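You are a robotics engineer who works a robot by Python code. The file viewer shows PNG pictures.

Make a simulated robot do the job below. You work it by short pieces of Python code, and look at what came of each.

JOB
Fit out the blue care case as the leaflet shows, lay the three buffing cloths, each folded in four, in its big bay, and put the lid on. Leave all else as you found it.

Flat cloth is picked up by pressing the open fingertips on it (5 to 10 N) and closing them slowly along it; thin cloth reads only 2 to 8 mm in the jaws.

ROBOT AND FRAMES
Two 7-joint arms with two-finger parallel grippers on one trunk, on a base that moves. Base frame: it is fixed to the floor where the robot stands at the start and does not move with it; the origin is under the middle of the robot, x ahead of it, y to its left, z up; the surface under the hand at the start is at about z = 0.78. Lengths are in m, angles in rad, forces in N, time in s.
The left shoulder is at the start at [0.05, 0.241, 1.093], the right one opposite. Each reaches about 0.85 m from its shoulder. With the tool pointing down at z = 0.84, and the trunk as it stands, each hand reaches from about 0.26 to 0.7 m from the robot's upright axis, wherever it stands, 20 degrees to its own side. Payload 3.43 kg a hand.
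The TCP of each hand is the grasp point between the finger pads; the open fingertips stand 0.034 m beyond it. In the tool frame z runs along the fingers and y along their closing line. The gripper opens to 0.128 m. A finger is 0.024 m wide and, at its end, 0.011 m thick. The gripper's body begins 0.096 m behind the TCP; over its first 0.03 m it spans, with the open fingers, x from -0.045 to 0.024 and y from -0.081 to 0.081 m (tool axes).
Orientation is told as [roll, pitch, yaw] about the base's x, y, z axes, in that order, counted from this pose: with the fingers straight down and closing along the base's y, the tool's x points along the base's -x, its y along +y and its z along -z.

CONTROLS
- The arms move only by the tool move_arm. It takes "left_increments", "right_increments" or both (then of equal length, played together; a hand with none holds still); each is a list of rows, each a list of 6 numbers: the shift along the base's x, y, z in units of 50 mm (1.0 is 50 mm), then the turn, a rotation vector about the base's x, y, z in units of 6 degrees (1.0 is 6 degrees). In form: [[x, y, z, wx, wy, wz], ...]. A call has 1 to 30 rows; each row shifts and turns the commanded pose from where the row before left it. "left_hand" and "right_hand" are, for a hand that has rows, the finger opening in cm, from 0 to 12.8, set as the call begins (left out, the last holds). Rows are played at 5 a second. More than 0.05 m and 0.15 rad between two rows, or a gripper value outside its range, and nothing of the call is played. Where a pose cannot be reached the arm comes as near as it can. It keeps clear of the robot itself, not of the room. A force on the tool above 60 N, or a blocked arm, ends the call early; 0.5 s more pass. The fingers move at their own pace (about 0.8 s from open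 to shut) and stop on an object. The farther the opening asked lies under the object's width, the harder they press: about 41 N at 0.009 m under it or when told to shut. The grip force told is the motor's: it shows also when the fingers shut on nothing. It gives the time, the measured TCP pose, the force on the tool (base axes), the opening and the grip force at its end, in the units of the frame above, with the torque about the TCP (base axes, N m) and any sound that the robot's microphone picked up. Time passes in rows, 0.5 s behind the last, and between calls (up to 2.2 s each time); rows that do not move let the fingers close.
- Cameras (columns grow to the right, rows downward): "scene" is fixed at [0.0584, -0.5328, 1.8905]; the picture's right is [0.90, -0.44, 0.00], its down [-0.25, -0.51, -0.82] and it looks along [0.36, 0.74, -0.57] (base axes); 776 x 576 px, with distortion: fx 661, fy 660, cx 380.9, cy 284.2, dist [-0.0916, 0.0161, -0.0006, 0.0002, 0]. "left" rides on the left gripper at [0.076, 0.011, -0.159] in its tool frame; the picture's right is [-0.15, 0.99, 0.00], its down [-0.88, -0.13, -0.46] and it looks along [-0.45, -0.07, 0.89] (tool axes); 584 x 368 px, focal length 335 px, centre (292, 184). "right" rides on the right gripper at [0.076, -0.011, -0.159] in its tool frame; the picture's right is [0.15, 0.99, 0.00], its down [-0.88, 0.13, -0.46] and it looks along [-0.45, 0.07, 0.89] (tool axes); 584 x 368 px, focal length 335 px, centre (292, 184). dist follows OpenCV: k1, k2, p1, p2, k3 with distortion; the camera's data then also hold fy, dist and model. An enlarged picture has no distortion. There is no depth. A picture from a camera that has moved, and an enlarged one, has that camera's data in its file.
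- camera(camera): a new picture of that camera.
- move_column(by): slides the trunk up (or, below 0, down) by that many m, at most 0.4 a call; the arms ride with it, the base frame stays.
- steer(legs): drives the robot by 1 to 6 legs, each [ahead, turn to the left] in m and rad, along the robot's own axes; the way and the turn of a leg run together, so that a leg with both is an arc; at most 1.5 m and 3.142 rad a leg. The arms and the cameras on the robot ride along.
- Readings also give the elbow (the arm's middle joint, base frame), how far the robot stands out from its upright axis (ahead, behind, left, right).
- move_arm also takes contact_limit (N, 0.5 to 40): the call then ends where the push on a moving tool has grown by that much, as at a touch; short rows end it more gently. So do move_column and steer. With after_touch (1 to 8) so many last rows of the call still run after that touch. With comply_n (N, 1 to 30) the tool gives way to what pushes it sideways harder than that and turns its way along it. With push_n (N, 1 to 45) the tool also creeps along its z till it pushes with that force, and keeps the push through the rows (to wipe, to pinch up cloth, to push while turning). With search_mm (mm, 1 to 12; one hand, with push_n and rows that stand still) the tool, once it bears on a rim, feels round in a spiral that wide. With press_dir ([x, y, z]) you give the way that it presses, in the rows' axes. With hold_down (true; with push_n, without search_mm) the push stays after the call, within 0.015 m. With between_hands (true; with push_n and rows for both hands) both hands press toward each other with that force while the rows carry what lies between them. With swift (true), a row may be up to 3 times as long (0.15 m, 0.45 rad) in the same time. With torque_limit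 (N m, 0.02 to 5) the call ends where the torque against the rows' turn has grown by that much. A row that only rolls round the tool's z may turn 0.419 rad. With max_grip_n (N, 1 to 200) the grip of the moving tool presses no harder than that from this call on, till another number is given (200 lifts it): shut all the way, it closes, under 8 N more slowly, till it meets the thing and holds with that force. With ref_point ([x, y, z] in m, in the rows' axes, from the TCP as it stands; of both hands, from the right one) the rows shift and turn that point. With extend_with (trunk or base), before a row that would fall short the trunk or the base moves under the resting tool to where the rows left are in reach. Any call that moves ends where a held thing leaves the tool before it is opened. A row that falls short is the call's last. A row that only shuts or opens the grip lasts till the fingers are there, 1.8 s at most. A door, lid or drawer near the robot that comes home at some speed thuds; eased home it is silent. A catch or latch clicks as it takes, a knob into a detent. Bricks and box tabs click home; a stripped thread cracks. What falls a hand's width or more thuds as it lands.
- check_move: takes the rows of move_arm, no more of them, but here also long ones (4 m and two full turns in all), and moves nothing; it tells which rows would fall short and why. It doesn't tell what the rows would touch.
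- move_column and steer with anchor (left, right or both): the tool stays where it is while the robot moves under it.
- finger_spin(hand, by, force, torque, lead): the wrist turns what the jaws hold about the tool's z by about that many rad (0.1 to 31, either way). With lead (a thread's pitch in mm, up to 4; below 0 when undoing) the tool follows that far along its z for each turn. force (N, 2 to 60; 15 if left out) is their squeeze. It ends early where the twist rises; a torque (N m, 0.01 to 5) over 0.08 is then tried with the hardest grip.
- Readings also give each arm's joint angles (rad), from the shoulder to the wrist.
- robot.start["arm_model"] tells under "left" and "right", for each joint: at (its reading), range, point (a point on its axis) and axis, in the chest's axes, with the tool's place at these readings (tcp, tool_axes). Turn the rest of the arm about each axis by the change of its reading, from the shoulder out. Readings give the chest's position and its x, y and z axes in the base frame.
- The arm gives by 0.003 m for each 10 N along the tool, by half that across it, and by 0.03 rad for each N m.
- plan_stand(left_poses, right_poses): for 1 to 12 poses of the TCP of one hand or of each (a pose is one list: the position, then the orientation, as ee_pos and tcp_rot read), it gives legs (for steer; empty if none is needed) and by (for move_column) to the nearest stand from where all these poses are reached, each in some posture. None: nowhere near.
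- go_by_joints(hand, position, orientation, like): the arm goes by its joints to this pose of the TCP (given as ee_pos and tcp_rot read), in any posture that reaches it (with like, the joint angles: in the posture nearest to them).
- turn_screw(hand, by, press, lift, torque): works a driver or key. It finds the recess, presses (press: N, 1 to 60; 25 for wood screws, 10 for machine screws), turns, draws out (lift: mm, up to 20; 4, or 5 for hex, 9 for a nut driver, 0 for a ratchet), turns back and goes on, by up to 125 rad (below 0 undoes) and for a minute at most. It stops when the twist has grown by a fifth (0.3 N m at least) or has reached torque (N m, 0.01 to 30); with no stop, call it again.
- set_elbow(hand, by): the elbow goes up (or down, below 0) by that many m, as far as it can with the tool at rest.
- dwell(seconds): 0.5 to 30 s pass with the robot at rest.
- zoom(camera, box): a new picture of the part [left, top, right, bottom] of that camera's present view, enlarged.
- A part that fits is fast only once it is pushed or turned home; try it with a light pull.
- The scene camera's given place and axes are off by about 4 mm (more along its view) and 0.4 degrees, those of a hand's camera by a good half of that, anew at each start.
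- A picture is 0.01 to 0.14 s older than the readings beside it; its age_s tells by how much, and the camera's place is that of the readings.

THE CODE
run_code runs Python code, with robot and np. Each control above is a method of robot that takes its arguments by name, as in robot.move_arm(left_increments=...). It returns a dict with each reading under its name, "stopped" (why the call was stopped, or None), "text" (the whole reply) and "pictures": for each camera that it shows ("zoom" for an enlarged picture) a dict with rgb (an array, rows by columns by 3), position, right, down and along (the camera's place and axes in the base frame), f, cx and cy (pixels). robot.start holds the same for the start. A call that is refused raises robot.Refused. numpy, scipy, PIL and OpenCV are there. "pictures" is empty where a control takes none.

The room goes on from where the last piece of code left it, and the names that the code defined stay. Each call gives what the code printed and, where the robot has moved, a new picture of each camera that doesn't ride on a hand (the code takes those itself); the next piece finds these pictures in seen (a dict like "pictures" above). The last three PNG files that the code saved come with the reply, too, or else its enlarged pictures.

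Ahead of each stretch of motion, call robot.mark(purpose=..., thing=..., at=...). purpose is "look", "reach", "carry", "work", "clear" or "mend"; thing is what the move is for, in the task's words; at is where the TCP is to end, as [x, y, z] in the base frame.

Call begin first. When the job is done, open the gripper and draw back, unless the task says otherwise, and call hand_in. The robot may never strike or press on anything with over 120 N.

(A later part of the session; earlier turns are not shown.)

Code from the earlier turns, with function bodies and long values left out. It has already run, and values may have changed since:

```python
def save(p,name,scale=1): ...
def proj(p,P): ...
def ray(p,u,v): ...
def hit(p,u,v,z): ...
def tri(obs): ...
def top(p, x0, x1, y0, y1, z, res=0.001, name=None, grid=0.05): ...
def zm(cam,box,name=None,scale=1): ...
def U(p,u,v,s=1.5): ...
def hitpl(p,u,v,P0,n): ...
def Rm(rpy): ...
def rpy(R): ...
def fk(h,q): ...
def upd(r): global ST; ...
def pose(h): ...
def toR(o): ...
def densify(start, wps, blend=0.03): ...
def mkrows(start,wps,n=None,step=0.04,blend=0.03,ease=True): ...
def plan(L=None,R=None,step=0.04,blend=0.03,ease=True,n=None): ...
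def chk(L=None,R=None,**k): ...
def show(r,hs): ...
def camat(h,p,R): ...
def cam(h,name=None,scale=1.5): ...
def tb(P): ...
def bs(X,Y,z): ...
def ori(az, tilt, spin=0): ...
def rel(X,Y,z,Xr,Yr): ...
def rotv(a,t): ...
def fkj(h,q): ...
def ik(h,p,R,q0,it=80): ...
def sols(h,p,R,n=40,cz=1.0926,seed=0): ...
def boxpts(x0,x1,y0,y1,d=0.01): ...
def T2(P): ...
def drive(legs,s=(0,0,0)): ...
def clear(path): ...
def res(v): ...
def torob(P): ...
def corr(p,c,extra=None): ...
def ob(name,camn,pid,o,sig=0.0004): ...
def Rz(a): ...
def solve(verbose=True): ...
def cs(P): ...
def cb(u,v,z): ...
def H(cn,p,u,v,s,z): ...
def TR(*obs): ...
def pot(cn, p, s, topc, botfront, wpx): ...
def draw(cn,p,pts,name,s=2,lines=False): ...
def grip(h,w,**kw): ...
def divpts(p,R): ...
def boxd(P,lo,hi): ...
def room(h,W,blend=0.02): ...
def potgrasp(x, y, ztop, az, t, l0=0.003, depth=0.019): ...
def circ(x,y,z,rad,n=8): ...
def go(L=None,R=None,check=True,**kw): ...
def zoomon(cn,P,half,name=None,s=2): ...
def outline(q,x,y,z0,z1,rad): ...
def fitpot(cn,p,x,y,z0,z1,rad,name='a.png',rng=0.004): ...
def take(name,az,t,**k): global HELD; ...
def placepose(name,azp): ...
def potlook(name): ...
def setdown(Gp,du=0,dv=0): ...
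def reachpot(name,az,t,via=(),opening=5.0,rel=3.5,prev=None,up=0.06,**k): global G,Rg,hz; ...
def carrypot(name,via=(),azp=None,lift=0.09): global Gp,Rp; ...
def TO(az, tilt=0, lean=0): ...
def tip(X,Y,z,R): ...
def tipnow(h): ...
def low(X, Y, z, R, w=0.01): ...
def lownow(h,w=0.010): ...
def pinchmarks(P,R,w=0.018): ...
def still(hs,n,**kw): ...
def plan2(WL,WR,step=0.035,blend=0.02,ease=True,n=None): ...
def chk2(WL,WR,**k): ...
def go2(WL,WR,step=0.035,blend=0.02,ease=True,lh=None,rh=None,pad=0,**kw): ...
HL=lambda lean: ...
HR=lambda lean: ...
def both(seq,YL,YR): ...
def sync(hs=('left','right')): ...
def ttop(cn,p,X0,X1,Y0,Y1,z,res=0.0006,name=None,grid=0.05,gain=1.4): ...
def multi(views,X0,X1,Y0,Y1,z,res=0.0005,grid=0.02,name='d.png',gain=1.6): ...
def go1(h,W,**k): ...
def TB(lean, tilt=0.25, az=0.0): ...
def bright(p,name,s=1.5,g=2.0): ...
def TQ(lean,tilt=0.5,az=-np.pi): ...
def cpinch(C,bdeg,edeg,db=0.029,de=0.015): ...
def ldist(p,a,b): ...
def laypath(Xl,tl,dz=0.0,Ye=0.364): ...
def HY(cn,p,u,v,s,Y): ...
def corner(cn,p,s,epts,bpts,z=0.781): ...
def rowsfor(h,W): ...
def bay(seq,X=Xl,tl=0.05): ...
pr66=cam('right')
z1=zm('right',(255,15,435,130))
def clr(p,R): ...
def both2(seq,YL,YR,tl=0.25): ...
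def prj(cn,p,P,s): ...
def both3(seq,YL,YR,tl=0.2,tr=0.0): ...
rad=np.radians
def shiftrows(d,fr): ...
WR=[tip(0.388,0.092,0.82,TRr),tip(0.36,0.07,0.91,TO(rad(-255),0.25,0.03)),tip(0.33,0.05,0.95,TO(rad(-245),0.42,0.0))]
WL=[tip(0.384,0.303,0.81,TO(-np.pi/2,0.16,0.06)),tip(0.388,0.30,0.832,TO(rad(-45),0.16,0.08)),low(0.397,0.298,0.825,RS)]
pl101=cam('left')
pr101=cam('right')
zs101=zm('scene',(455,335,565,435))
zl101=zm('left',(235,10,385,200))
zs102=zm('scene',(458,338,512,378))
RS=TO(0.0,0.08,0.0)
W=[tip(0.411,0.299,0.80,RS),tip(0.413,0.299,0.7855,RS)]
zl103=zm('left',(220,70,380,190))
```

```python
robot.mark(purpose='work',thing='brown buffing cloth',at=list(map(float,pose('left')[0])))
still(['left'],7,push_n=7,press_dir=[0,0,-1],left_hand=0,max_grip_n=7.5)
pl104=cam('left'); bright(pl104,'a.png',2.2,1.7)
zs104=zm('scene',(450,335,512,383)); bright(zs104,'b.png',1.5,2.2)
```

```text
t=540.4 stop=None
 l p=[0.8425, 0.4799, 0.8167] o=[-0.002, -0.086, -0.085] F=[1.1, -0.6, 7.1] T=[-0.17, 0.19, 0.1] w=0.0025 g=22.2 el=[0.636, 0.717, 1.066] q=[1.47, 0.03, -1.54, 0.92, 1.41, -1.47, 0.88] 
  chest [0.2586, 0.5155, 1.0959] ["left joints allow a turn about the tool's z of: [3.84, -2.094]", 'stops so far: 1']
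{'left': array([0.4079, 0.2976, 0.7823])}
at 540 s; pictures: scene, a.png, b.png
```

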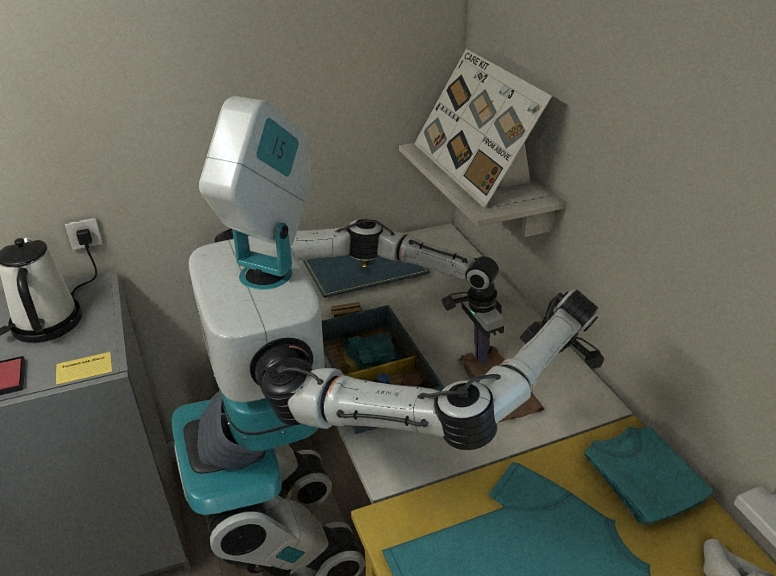

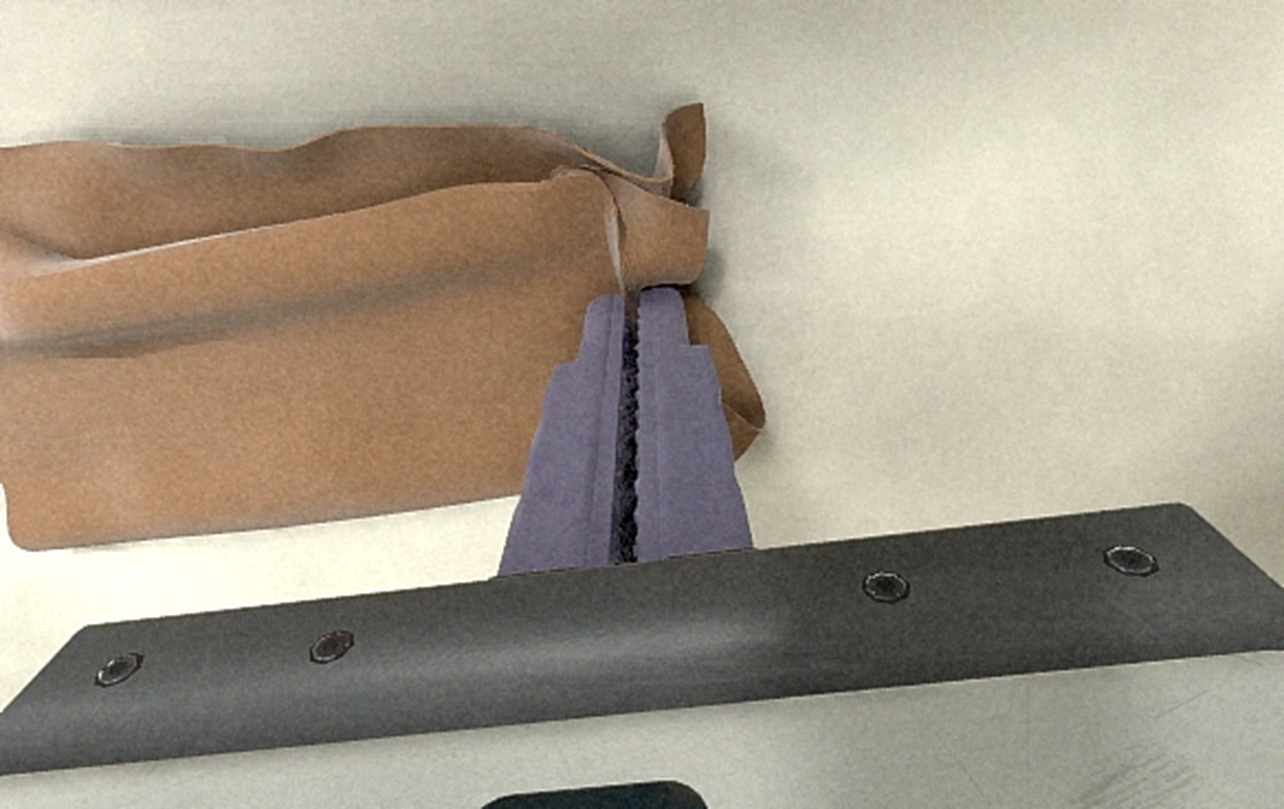

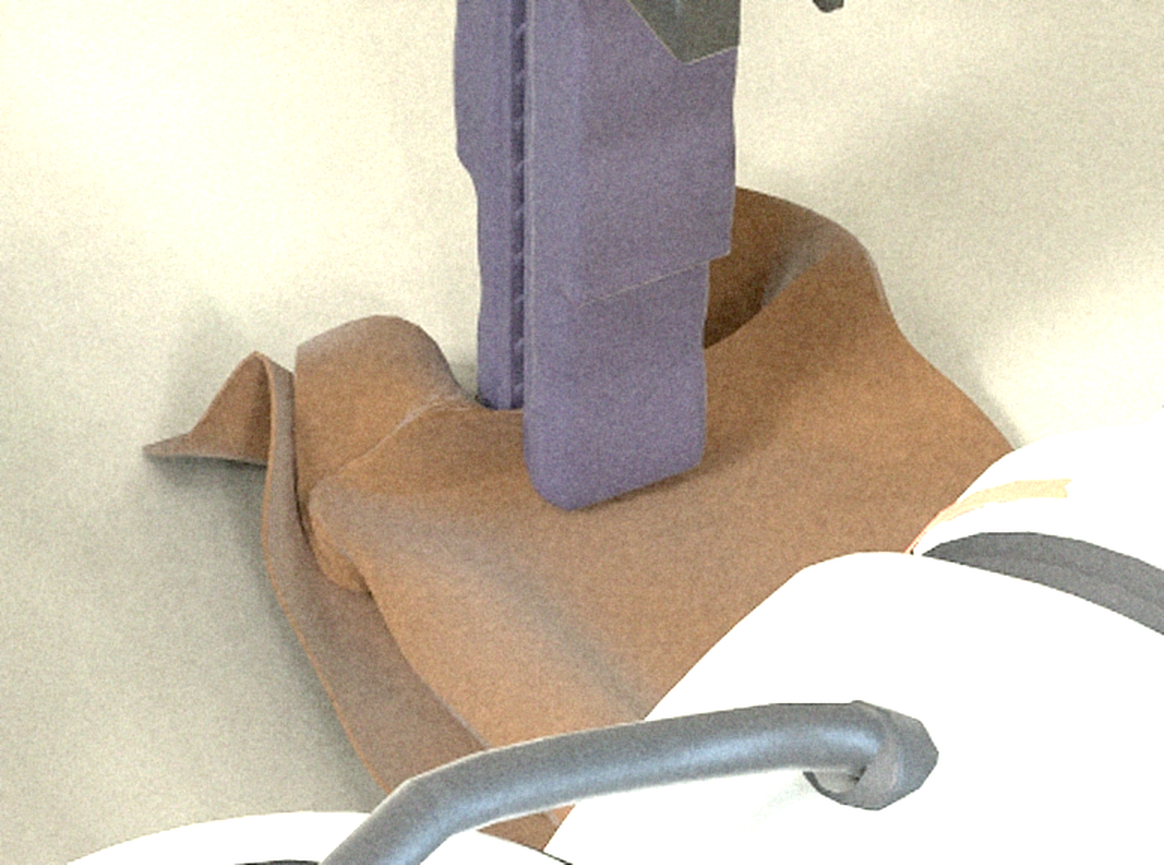

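```python
sync(['left'])
print(tb(H('left',pl104,20,548,2.2,0.788)),tb(H('left',pl104,703,103,2.2,0.785)))
W=[tip(0.411,0.292,0.825,TO(0.0,0.1,0.0))]
robot.mark(purpose='carry',thing='brown buffing cloth',at=list(map(float,bs(0.165,0.49,1.06))))
r=go(L=W,step=0.014,lh=0,max_grip_n=30)
pl105=cam('left'); bright(pl105,'a.png',2.2,1.7)
zs105=zm('scene',(445,325,515,380)); bright(zs105,'b.png',1.5,2.2)
pr105=cam('right'); bright(pr105,'c.png',2,1.6)
```

```text
[0.4594 0.0846 0.788 ] [0.3549 0.321  0.785 ]
t=541.7 stop=None
 l p=[0.8391, 0.4757, 0.8549] o=[0.003, -0.098, -0.086] F=[0.1, 3.0, -0.4] T=[-0.49, 0.11, -0.08] w=0.0025 g=24.2 el=[0.637, 0.718, 1.084] q=[1.53, 0.04, -1.51, 0.96, 1.42, -1.54, 0.91] 
  chest [0.2591, 0.5156, 1.0959] ["left joints allow a turn about the tool's z of: [3.84, -2.094]", 'stops so far: 1']
at 542 s; pictures: scene, a.png, b.png, c.png
```

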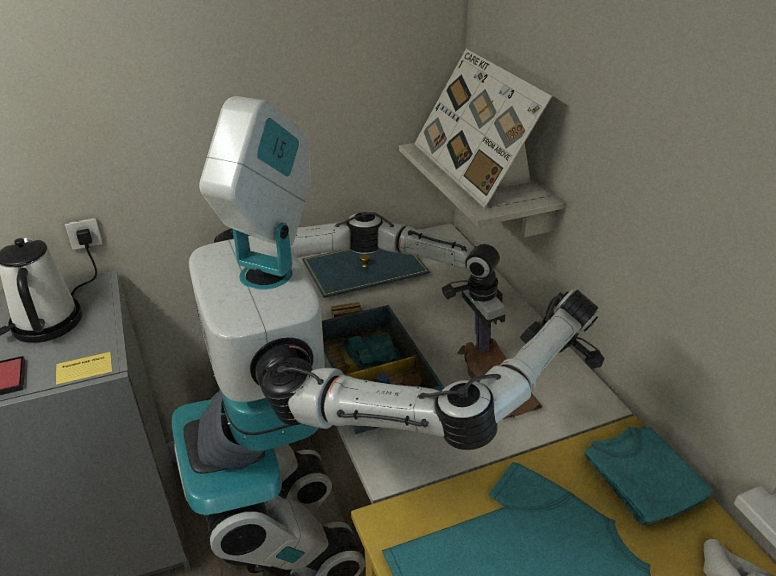

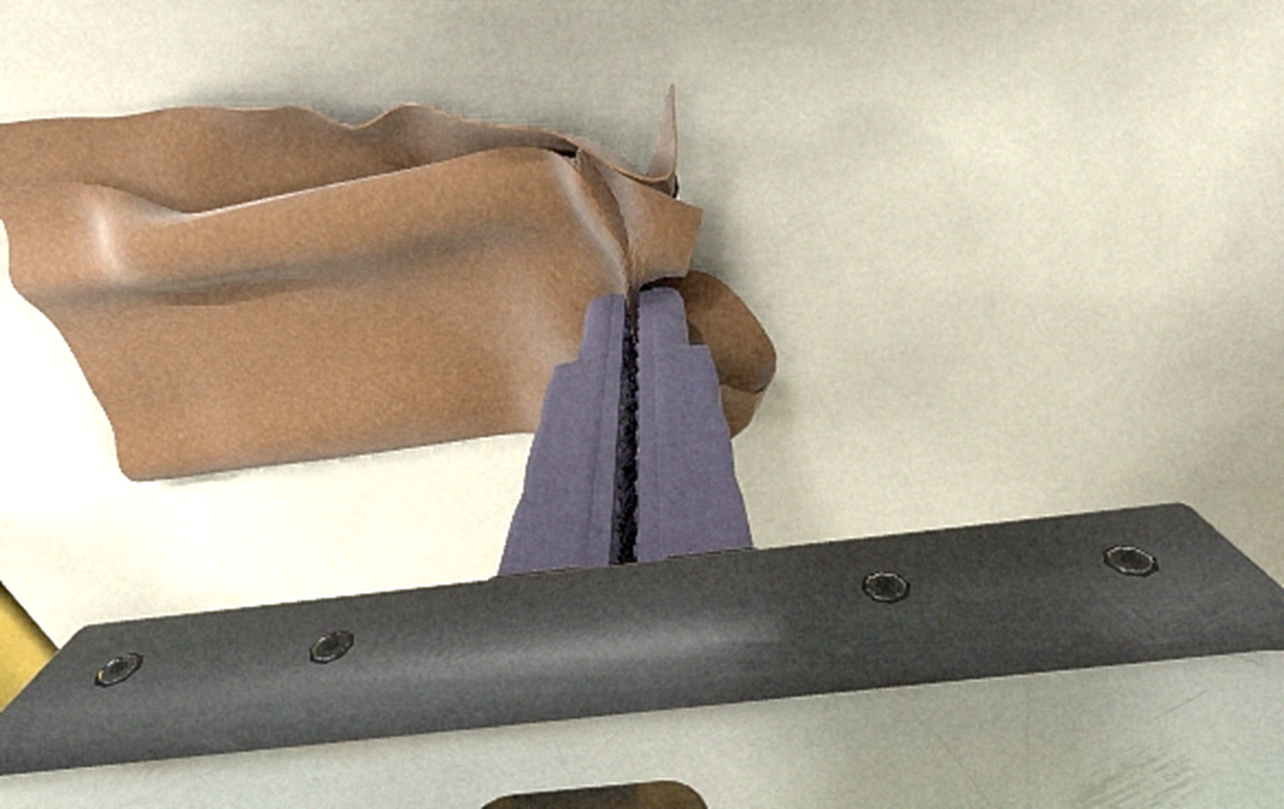

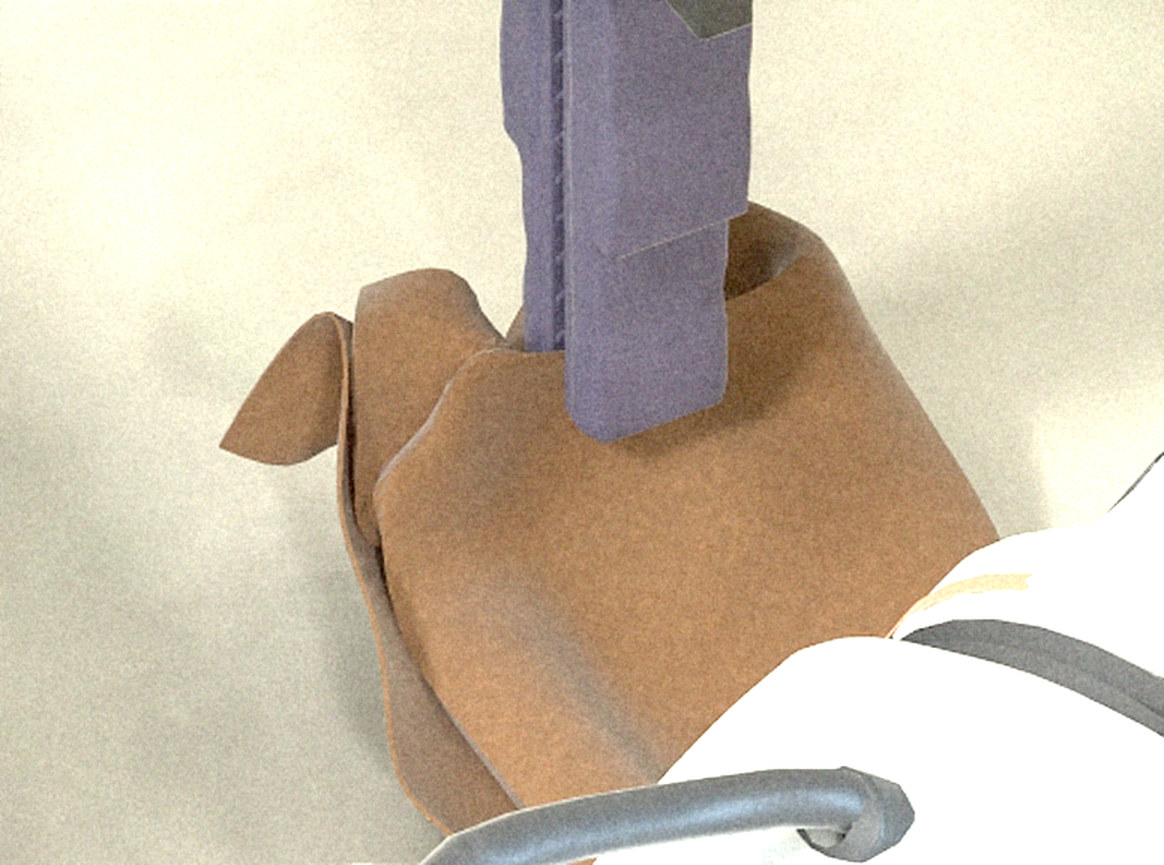

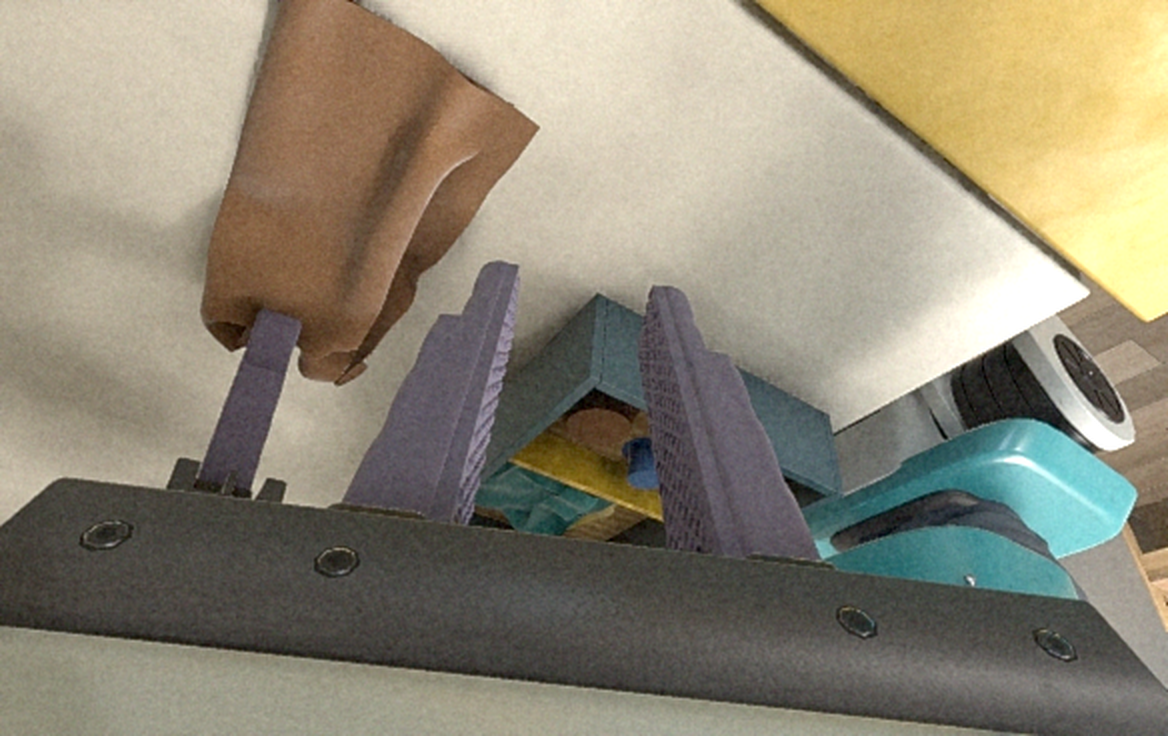

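```python
sync(['left'])
def bayL(seq,X=0.16,tl=0.05): return [tip(X,Y,z,TB(-le,tl,0)) for Y,z,le in seq]
W=[tip(0.40,0.262,0.92,TB(-0.03,0.2,0)),tip(0.38,0.25,1.02,TB(-0.06,0.28,0)),tip(0.335,0.30,1.088,TB(-0.1,0.28,0)),tip(0.24,0.42,1.095,TB(-0.2,0.15,0)),tip(0.165,0.478,1.082,TB(-0.26,0.06,0))]
print(chk(L=W),room('left',W))
robot.mark(purpose='carry',thing='brown buffing cloth',at=list(map(float,W[-1][0])))
r=go(L=W,step=0.024)
pl106=cam('left'); bright(pl106,'a.png',2.2,1.6)
zs106=zm('scene',(320,230,450,390)); bright(zs106,'b.png',1.6,2.0)
```

```text
every row is in reach {'shelf': 0.034}
t=547.0 stop=None
 l p=[0.6116, 0.689, 1.1151] o=[-0.255, -0.056, -0.07] F=[-1.2, 2.3, -1.1] T=[-0.14, -0.31, 0.09] w=0.0025 g=24.5 el=[0.514, 0.986, 1.181] q=[2.01, 0.99, -1.2, 1.97, 2.19, -1.85, 1.22] 
  chest [0.2591, 0.5155, 1.0957] ["left joints allow a turn about the tool's z of: [4.189, -1.92]", 'stops so far: 1']
at 548 s; pictures: scene, a.png, b.png
```

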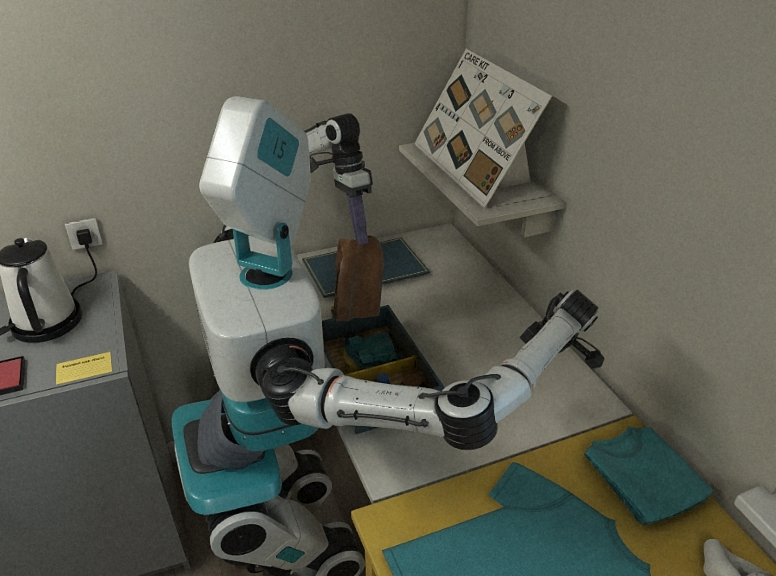

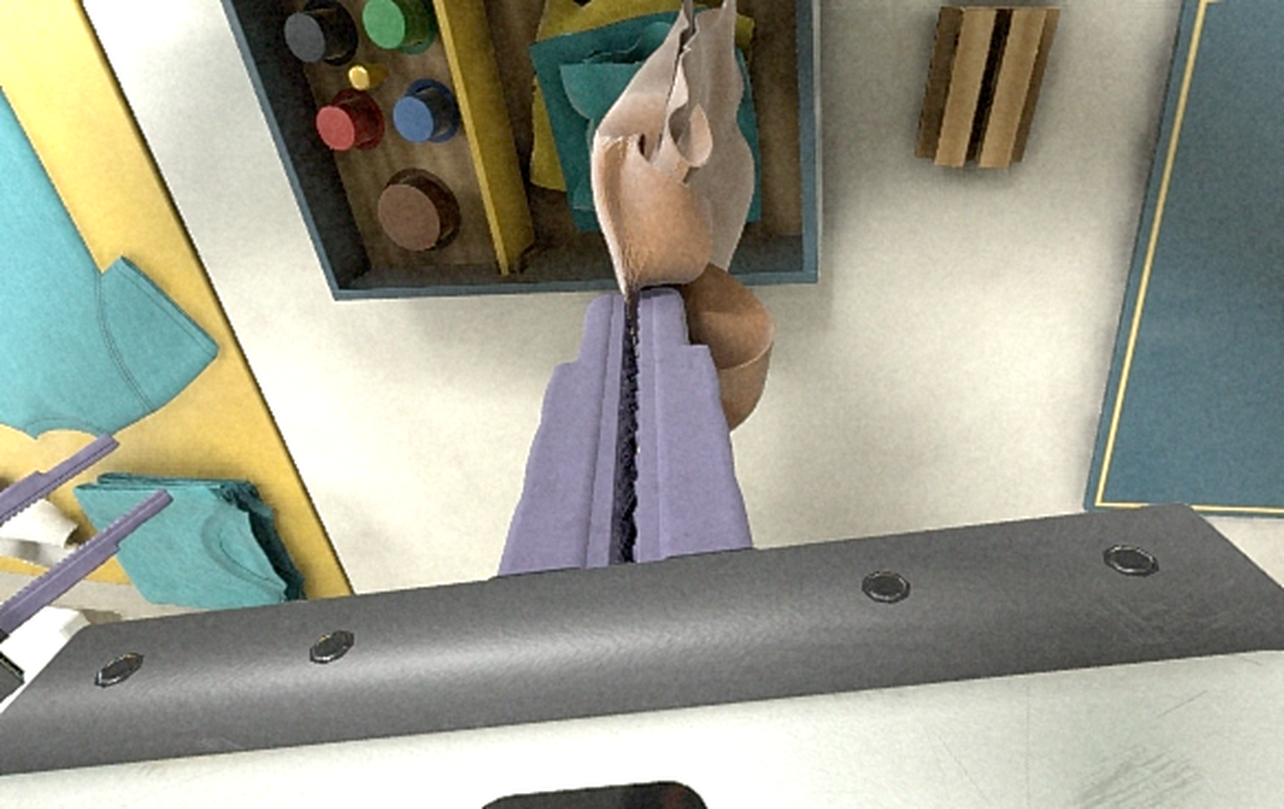

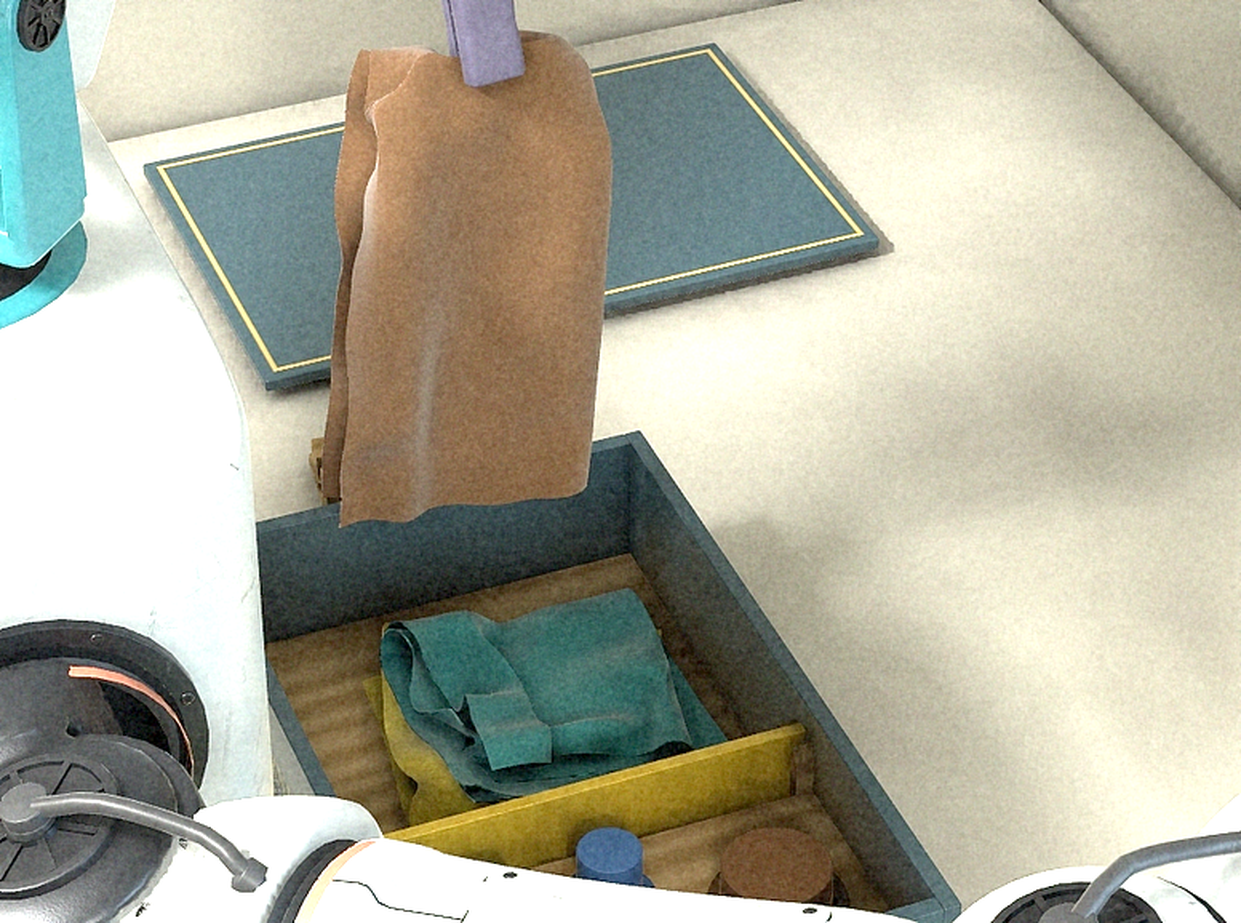

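```python
for z in (0.86,0.875,0.89): print(z,'left',[np.round(tb(H('left',pl106,u,v,2.2,z)),3).tolist() for u,v in [(735,2),(752,185),(725,262)]],'scene',[np.round(tb(H('scene',zs106,u,v,1.6,z)),3).tolist() for u,v in [(340,527),(587,490),(327,500)]])
for n,(a,b) in dict(topc=((245,266),(490,768)),kink=((632,372),(468,700)),fold=((1169,315),(392,622))).items():
    t=TR(('right',z1,*a,2.2),('scene',zs106,*b,1.6)); print(n,np.round(tb(t[0]),3),np.round(t[1],1).tolist())
t=TR(('right',pr66,838,390,2.2),('scene',zs106,632,590,1.6)); print(np.round(tb(t[0]),3))
```

```text
0.86 left [[0.097, 0.479, 0.86], [0.185, 0.481, 0.86], [0.228, 0.463, 0.86]] scene [[0.093, 0.486, 0.86], [0.203, 0.471, 0.86], [0.094, 0.507, 0.86]]
0.875 left [[0.096, 0.481, 0.875], [0.181, 0.483, 0.875], [0.222, 0.465, 0.875]] scene [[0.087, 0.468, 0.875], [0.196, 0.453, 0.875], [0.088, 0.488, 0.875]]
0.89 left [[0.095, 0.483, 0.89], [0.177, 0.485, 0.89], [0.217, 0.468, 0.89]] scene [[0.082, 0.449, 0.89], [0.189, 0.434, 0.89], [0.083, 0.469, 0.89]]
topc [0.118 0.366 0.811] [[0.9, -2.6], [0.9, -0.2]]
kink [0.124 0.411 0.811] [[-0.3, 0.7], [-0.3, 0.0]]
fold [0.109 0.468 0.816] [[-1.0, 1.4], [-0.5, 0.0]]
[0.227 0.477 0.79 ]
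at 548 s; pictures: none, as the robot has not moved
```

```python
W=[tip(X,Y,z,TB(-le,0.05,az)) for X,Y,z,le,az in [(0.168,0.474,1.045,.3,0.13),(0.168,0.462,1.02,.35,0.15),(0.168,0.425,0.99,.42,0.12),(0.168,0.372,0.948,.5,0.06),(0.168,0.32,0.90,.55,0.02)]]
print(chk(L=W))
robot.mark(purpose='carry',thing='brown buffing cloth',at=list(map(float,W[-1][0])))
r=go(L=W,step=0.018)
pl107=cam('left'); bright(pl107,'a.png',2.2,1.6)
zs107=zm('scene',(325,290,435,400)); bright(zs107,'b.png',1.6,2.2)
```

```text
every row is in reach
t=553.2 stop=None
 l p=[0.6016, 0.5402, 0.929] o=[-0.548, -0.031, -0.047] F=[-2.0, 4.3, -1.8] T=[-0.75, -0.31, 0.47] w=0.0025 g=23.8 el=[0.559, 0.96, 1.103] q=[1.6, 0.88, -1.46, 2.29, 1.71, -1.11, 1.44] 
  chest [0.2591, 0.5156, 1.0953] ["left joints allow a turn about the tool's z of: [4.363, -1.571]", 'stops so far: 1']
at 553 s; pictures: scene, a.png, b.png
```

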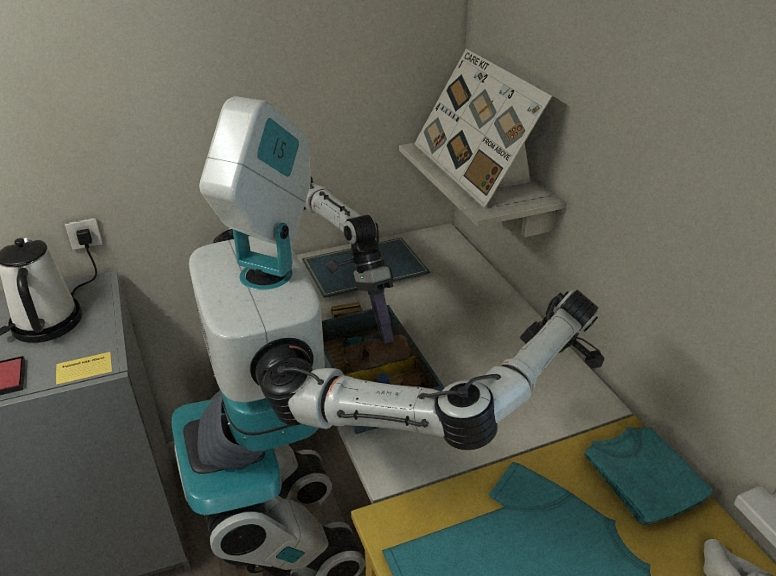

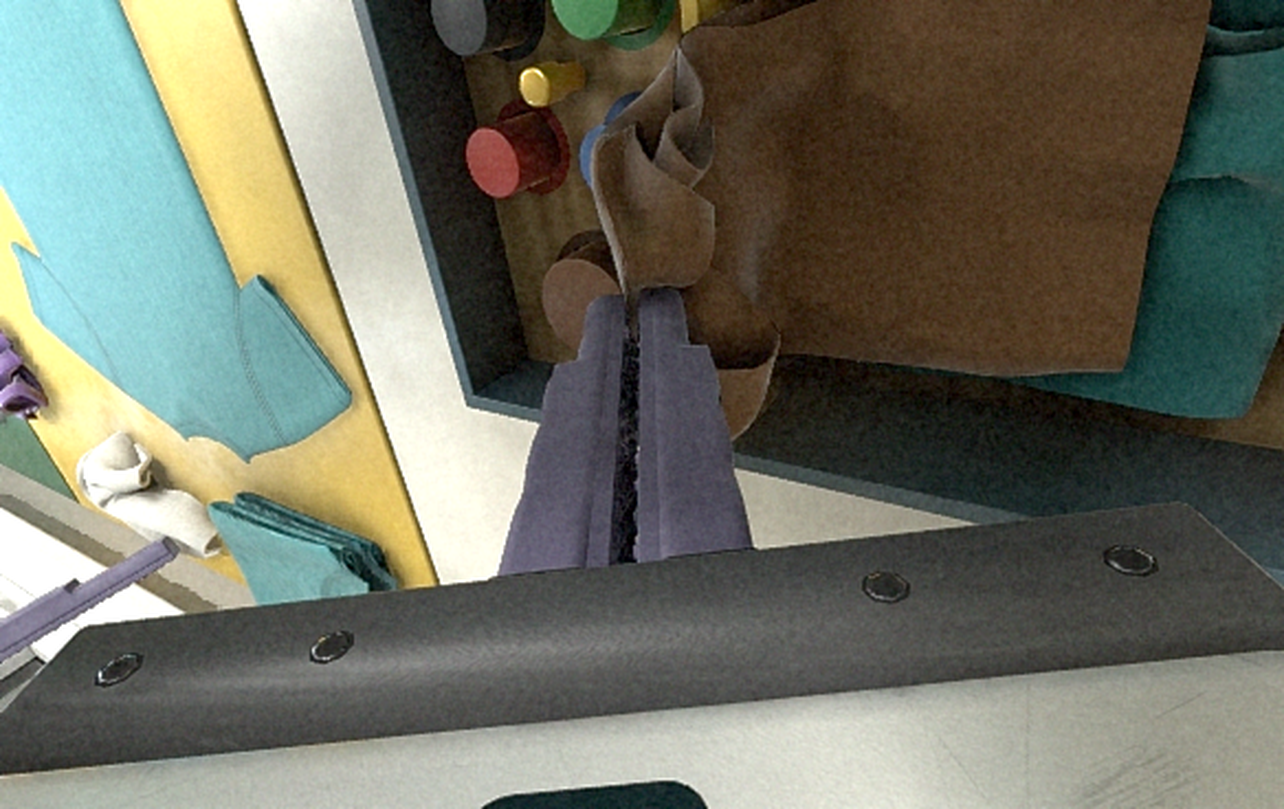

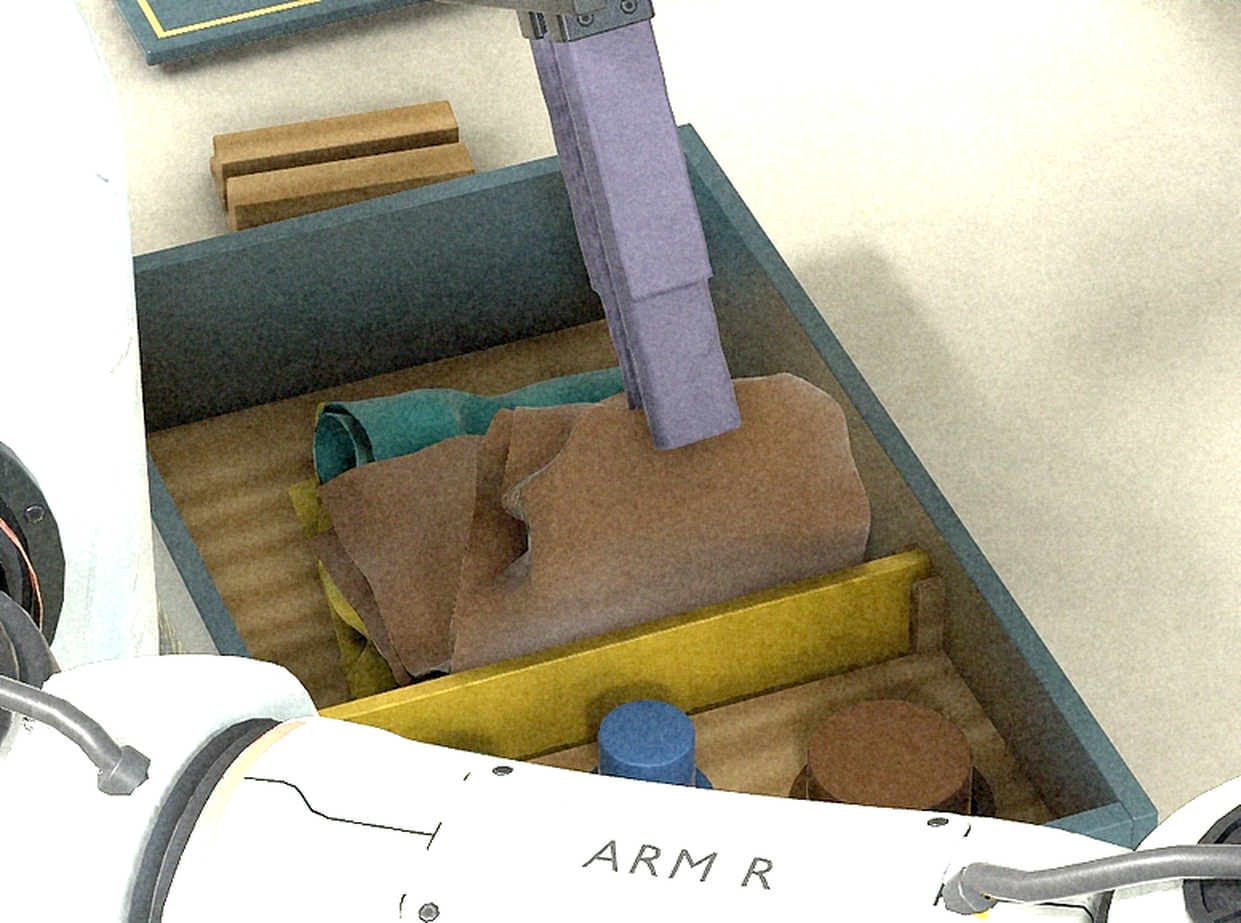

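```python
for z in (0.80,0.81,0.82): print(z,[np.round(tb(H('left',pl107,u,v,2.2,z)),3).tolist() for u,v in [(1126,370),(1155,210),(1210,2),(790,355),(682,38)]],'scene',[np.round(tb(H('scene',zs107,u,v,1.6,z)),3).tolist() for u,v in [(317,487),(460,437),(312,538)]])
zl107=zm('left',(240,0,440,215)); bright(zl107,'a.png',2.3,2.6)
```

```text
0.8 [[0.211, 0.44, 0.8], [0.158, 0.438, 0.8], [0.104, 0.44, 0.8], [0.223, 0.324, 0.8], [0.101, 0.286, 0.8]] scene [[0.097, 0.448, 0.8], [0.146, 0.454, 0.8], [0.088, 0.427, 0.8]]
0.81 [[0.206, 0.439, 0.81], [0.155, 0.438, 0.81], [0.103, 0.439, 0.81], [0.217, 0.328, 0.81], [0.1, 0.292, 0.81]] scene [[0.094, 0.437, 0.81], [0.142, 0.443, 0.81], [0.085, 0.415, 0.81]]
0.82 [[0.201, 0.439, 0.82], [0.152, 0.437, 0.82], [0.103, 0.439, 0.82], [0.212, 0.332, 0.82], [0.1, 0.297, 0.82]] scene [[0.091, 0.426, 0.82], [0.138, 0.432, 0.82], [0.082, 0.404, 0.82]]
at 553 s; pictures: a.png
```

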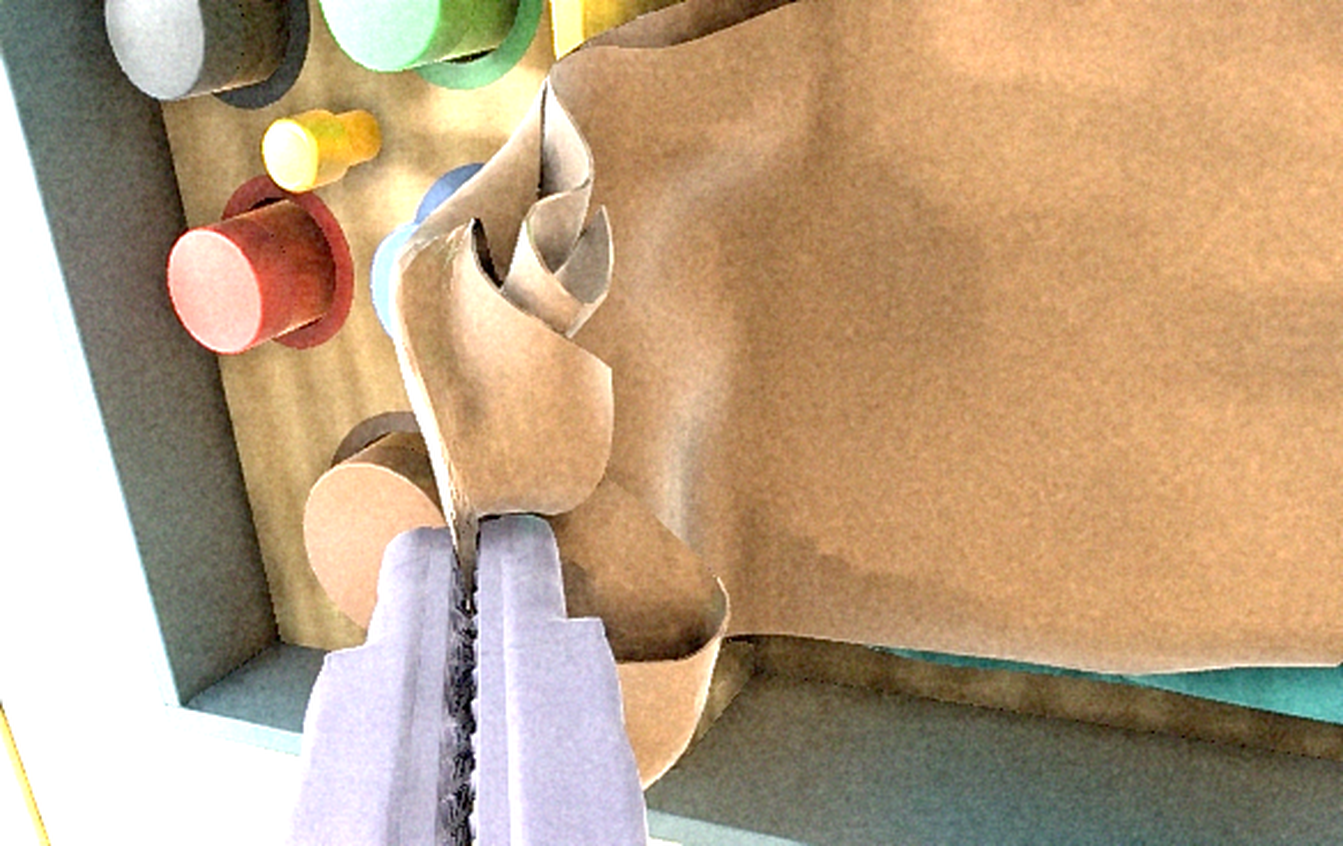

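```python
W=[tip(X,Y,z,TB(-le,0.07,0.0)) for X,Y,z,le in [(0.167,0.348,0.899,.48),(0.165,0.387,0.876,.32),(0.164,0.418,0.854,.12),(0.163,0.429,0.838,0.0)]]
print(chk(L=W))
robot.mark(purpose='work',thing='brown buffing cloth',at=list(map(float,bs(0.163,0.421,0.842))))
r=go(L=W,step=0.016,blend=0.012)
pl108=cam('left'); bright(pl108,'a.png',2.2,2.0)
zs108=zm('scene',(335,315,425,390)); bright(zs108,'b.png',1.6,2.4)
```

```text
every row is in reach
t=556.3 stop=None
 l p=[0.6044, 0.6318, 0.8723] o=[0.005, -0.077, -0.087] F=[-1.3, 2.8, -0.5] T=[-0.49, -0.34, 0.2] w=0.0025 g=24.4 el=[0.58, 0.932, 1.123] q=[1.69, 0.76, -1.65, 2.3, 1.56, -1.52, 1.53] 
  chest [0.2591, 0.5157, 1.0967] ["left joints allow a turn about the tool's z of: [4.538, -1.396]", 'stops so far: 1']
at 556 s; pictures: scene, a.png, b.png
```

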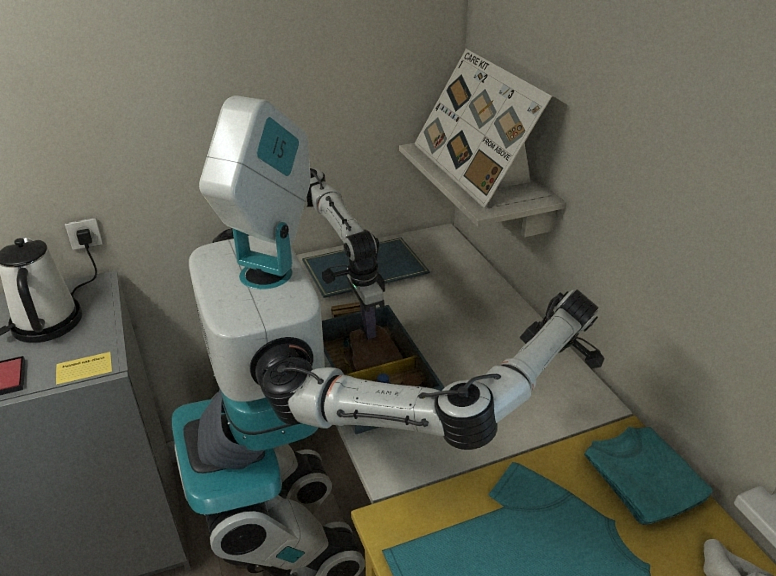

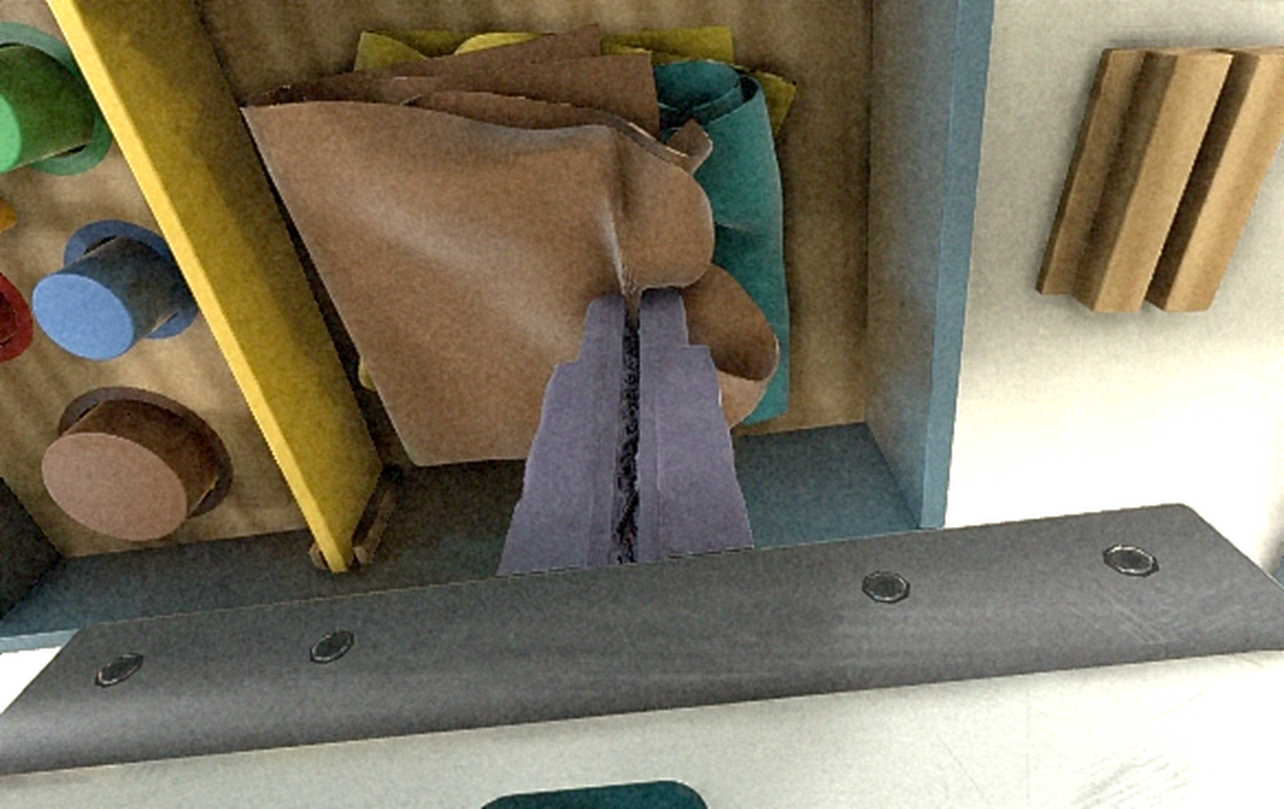

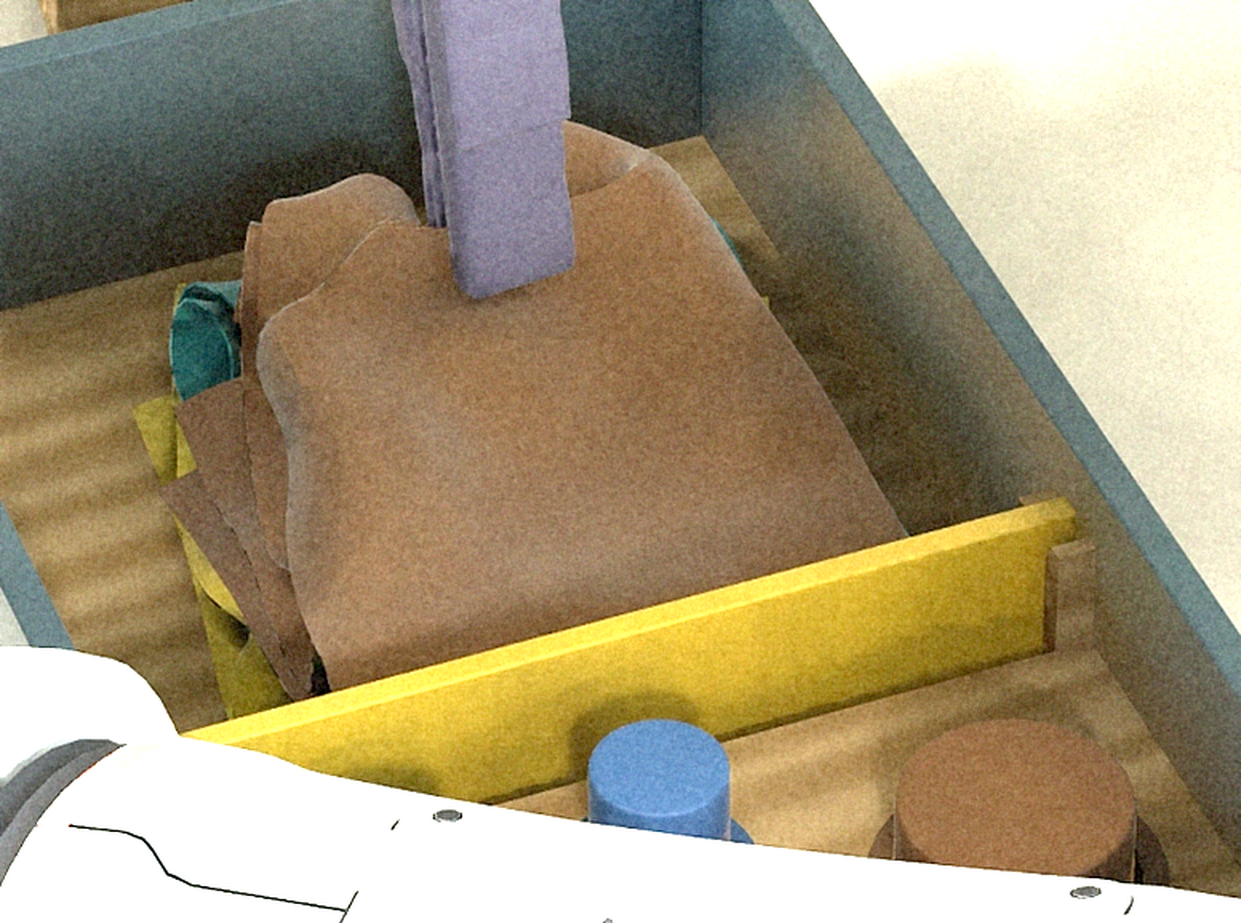

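```python
RF=TB(0.0,0.07,0.0)
W=[tip(0.159,0.424,0.824,RF),tip(0.156,0.414,0.808,RF)]
robot.mark(purpose='work',thing='brown buffing cloth',at=list(map(float,W[-1][0])))
r=go(L=W,step=0.008,blend=0.005)
pl109=cam('left'); bright(pl109,'a.png',2.2,2.0)
zs109=zm('scene',(335,315,425,390)); bright(zs109,'b.png',1.6,2.4)
```

```text
t=557.9 stop=None
 l p=[0.5958, 0.6177, 0.8424] o=[0.005, -0.077, -0.087] F=[-1.5, 1.9, 0.5] T=[-0.31, -0.25, 0.28] w=0.0025 g=24.2 el=[0.591, 0.917, 1.107] q=[1.62, 0.7, -1.7, 2.31, 1.46, -1.48, 1.6] 
  chest [0.2591, 0.5156, 1.0967] ["left joints allow a turn about the tool's z of: [4.538, -1.396]", 'stops so far: 1']
at 558 s; pictures: scene, a.png, b.png
```

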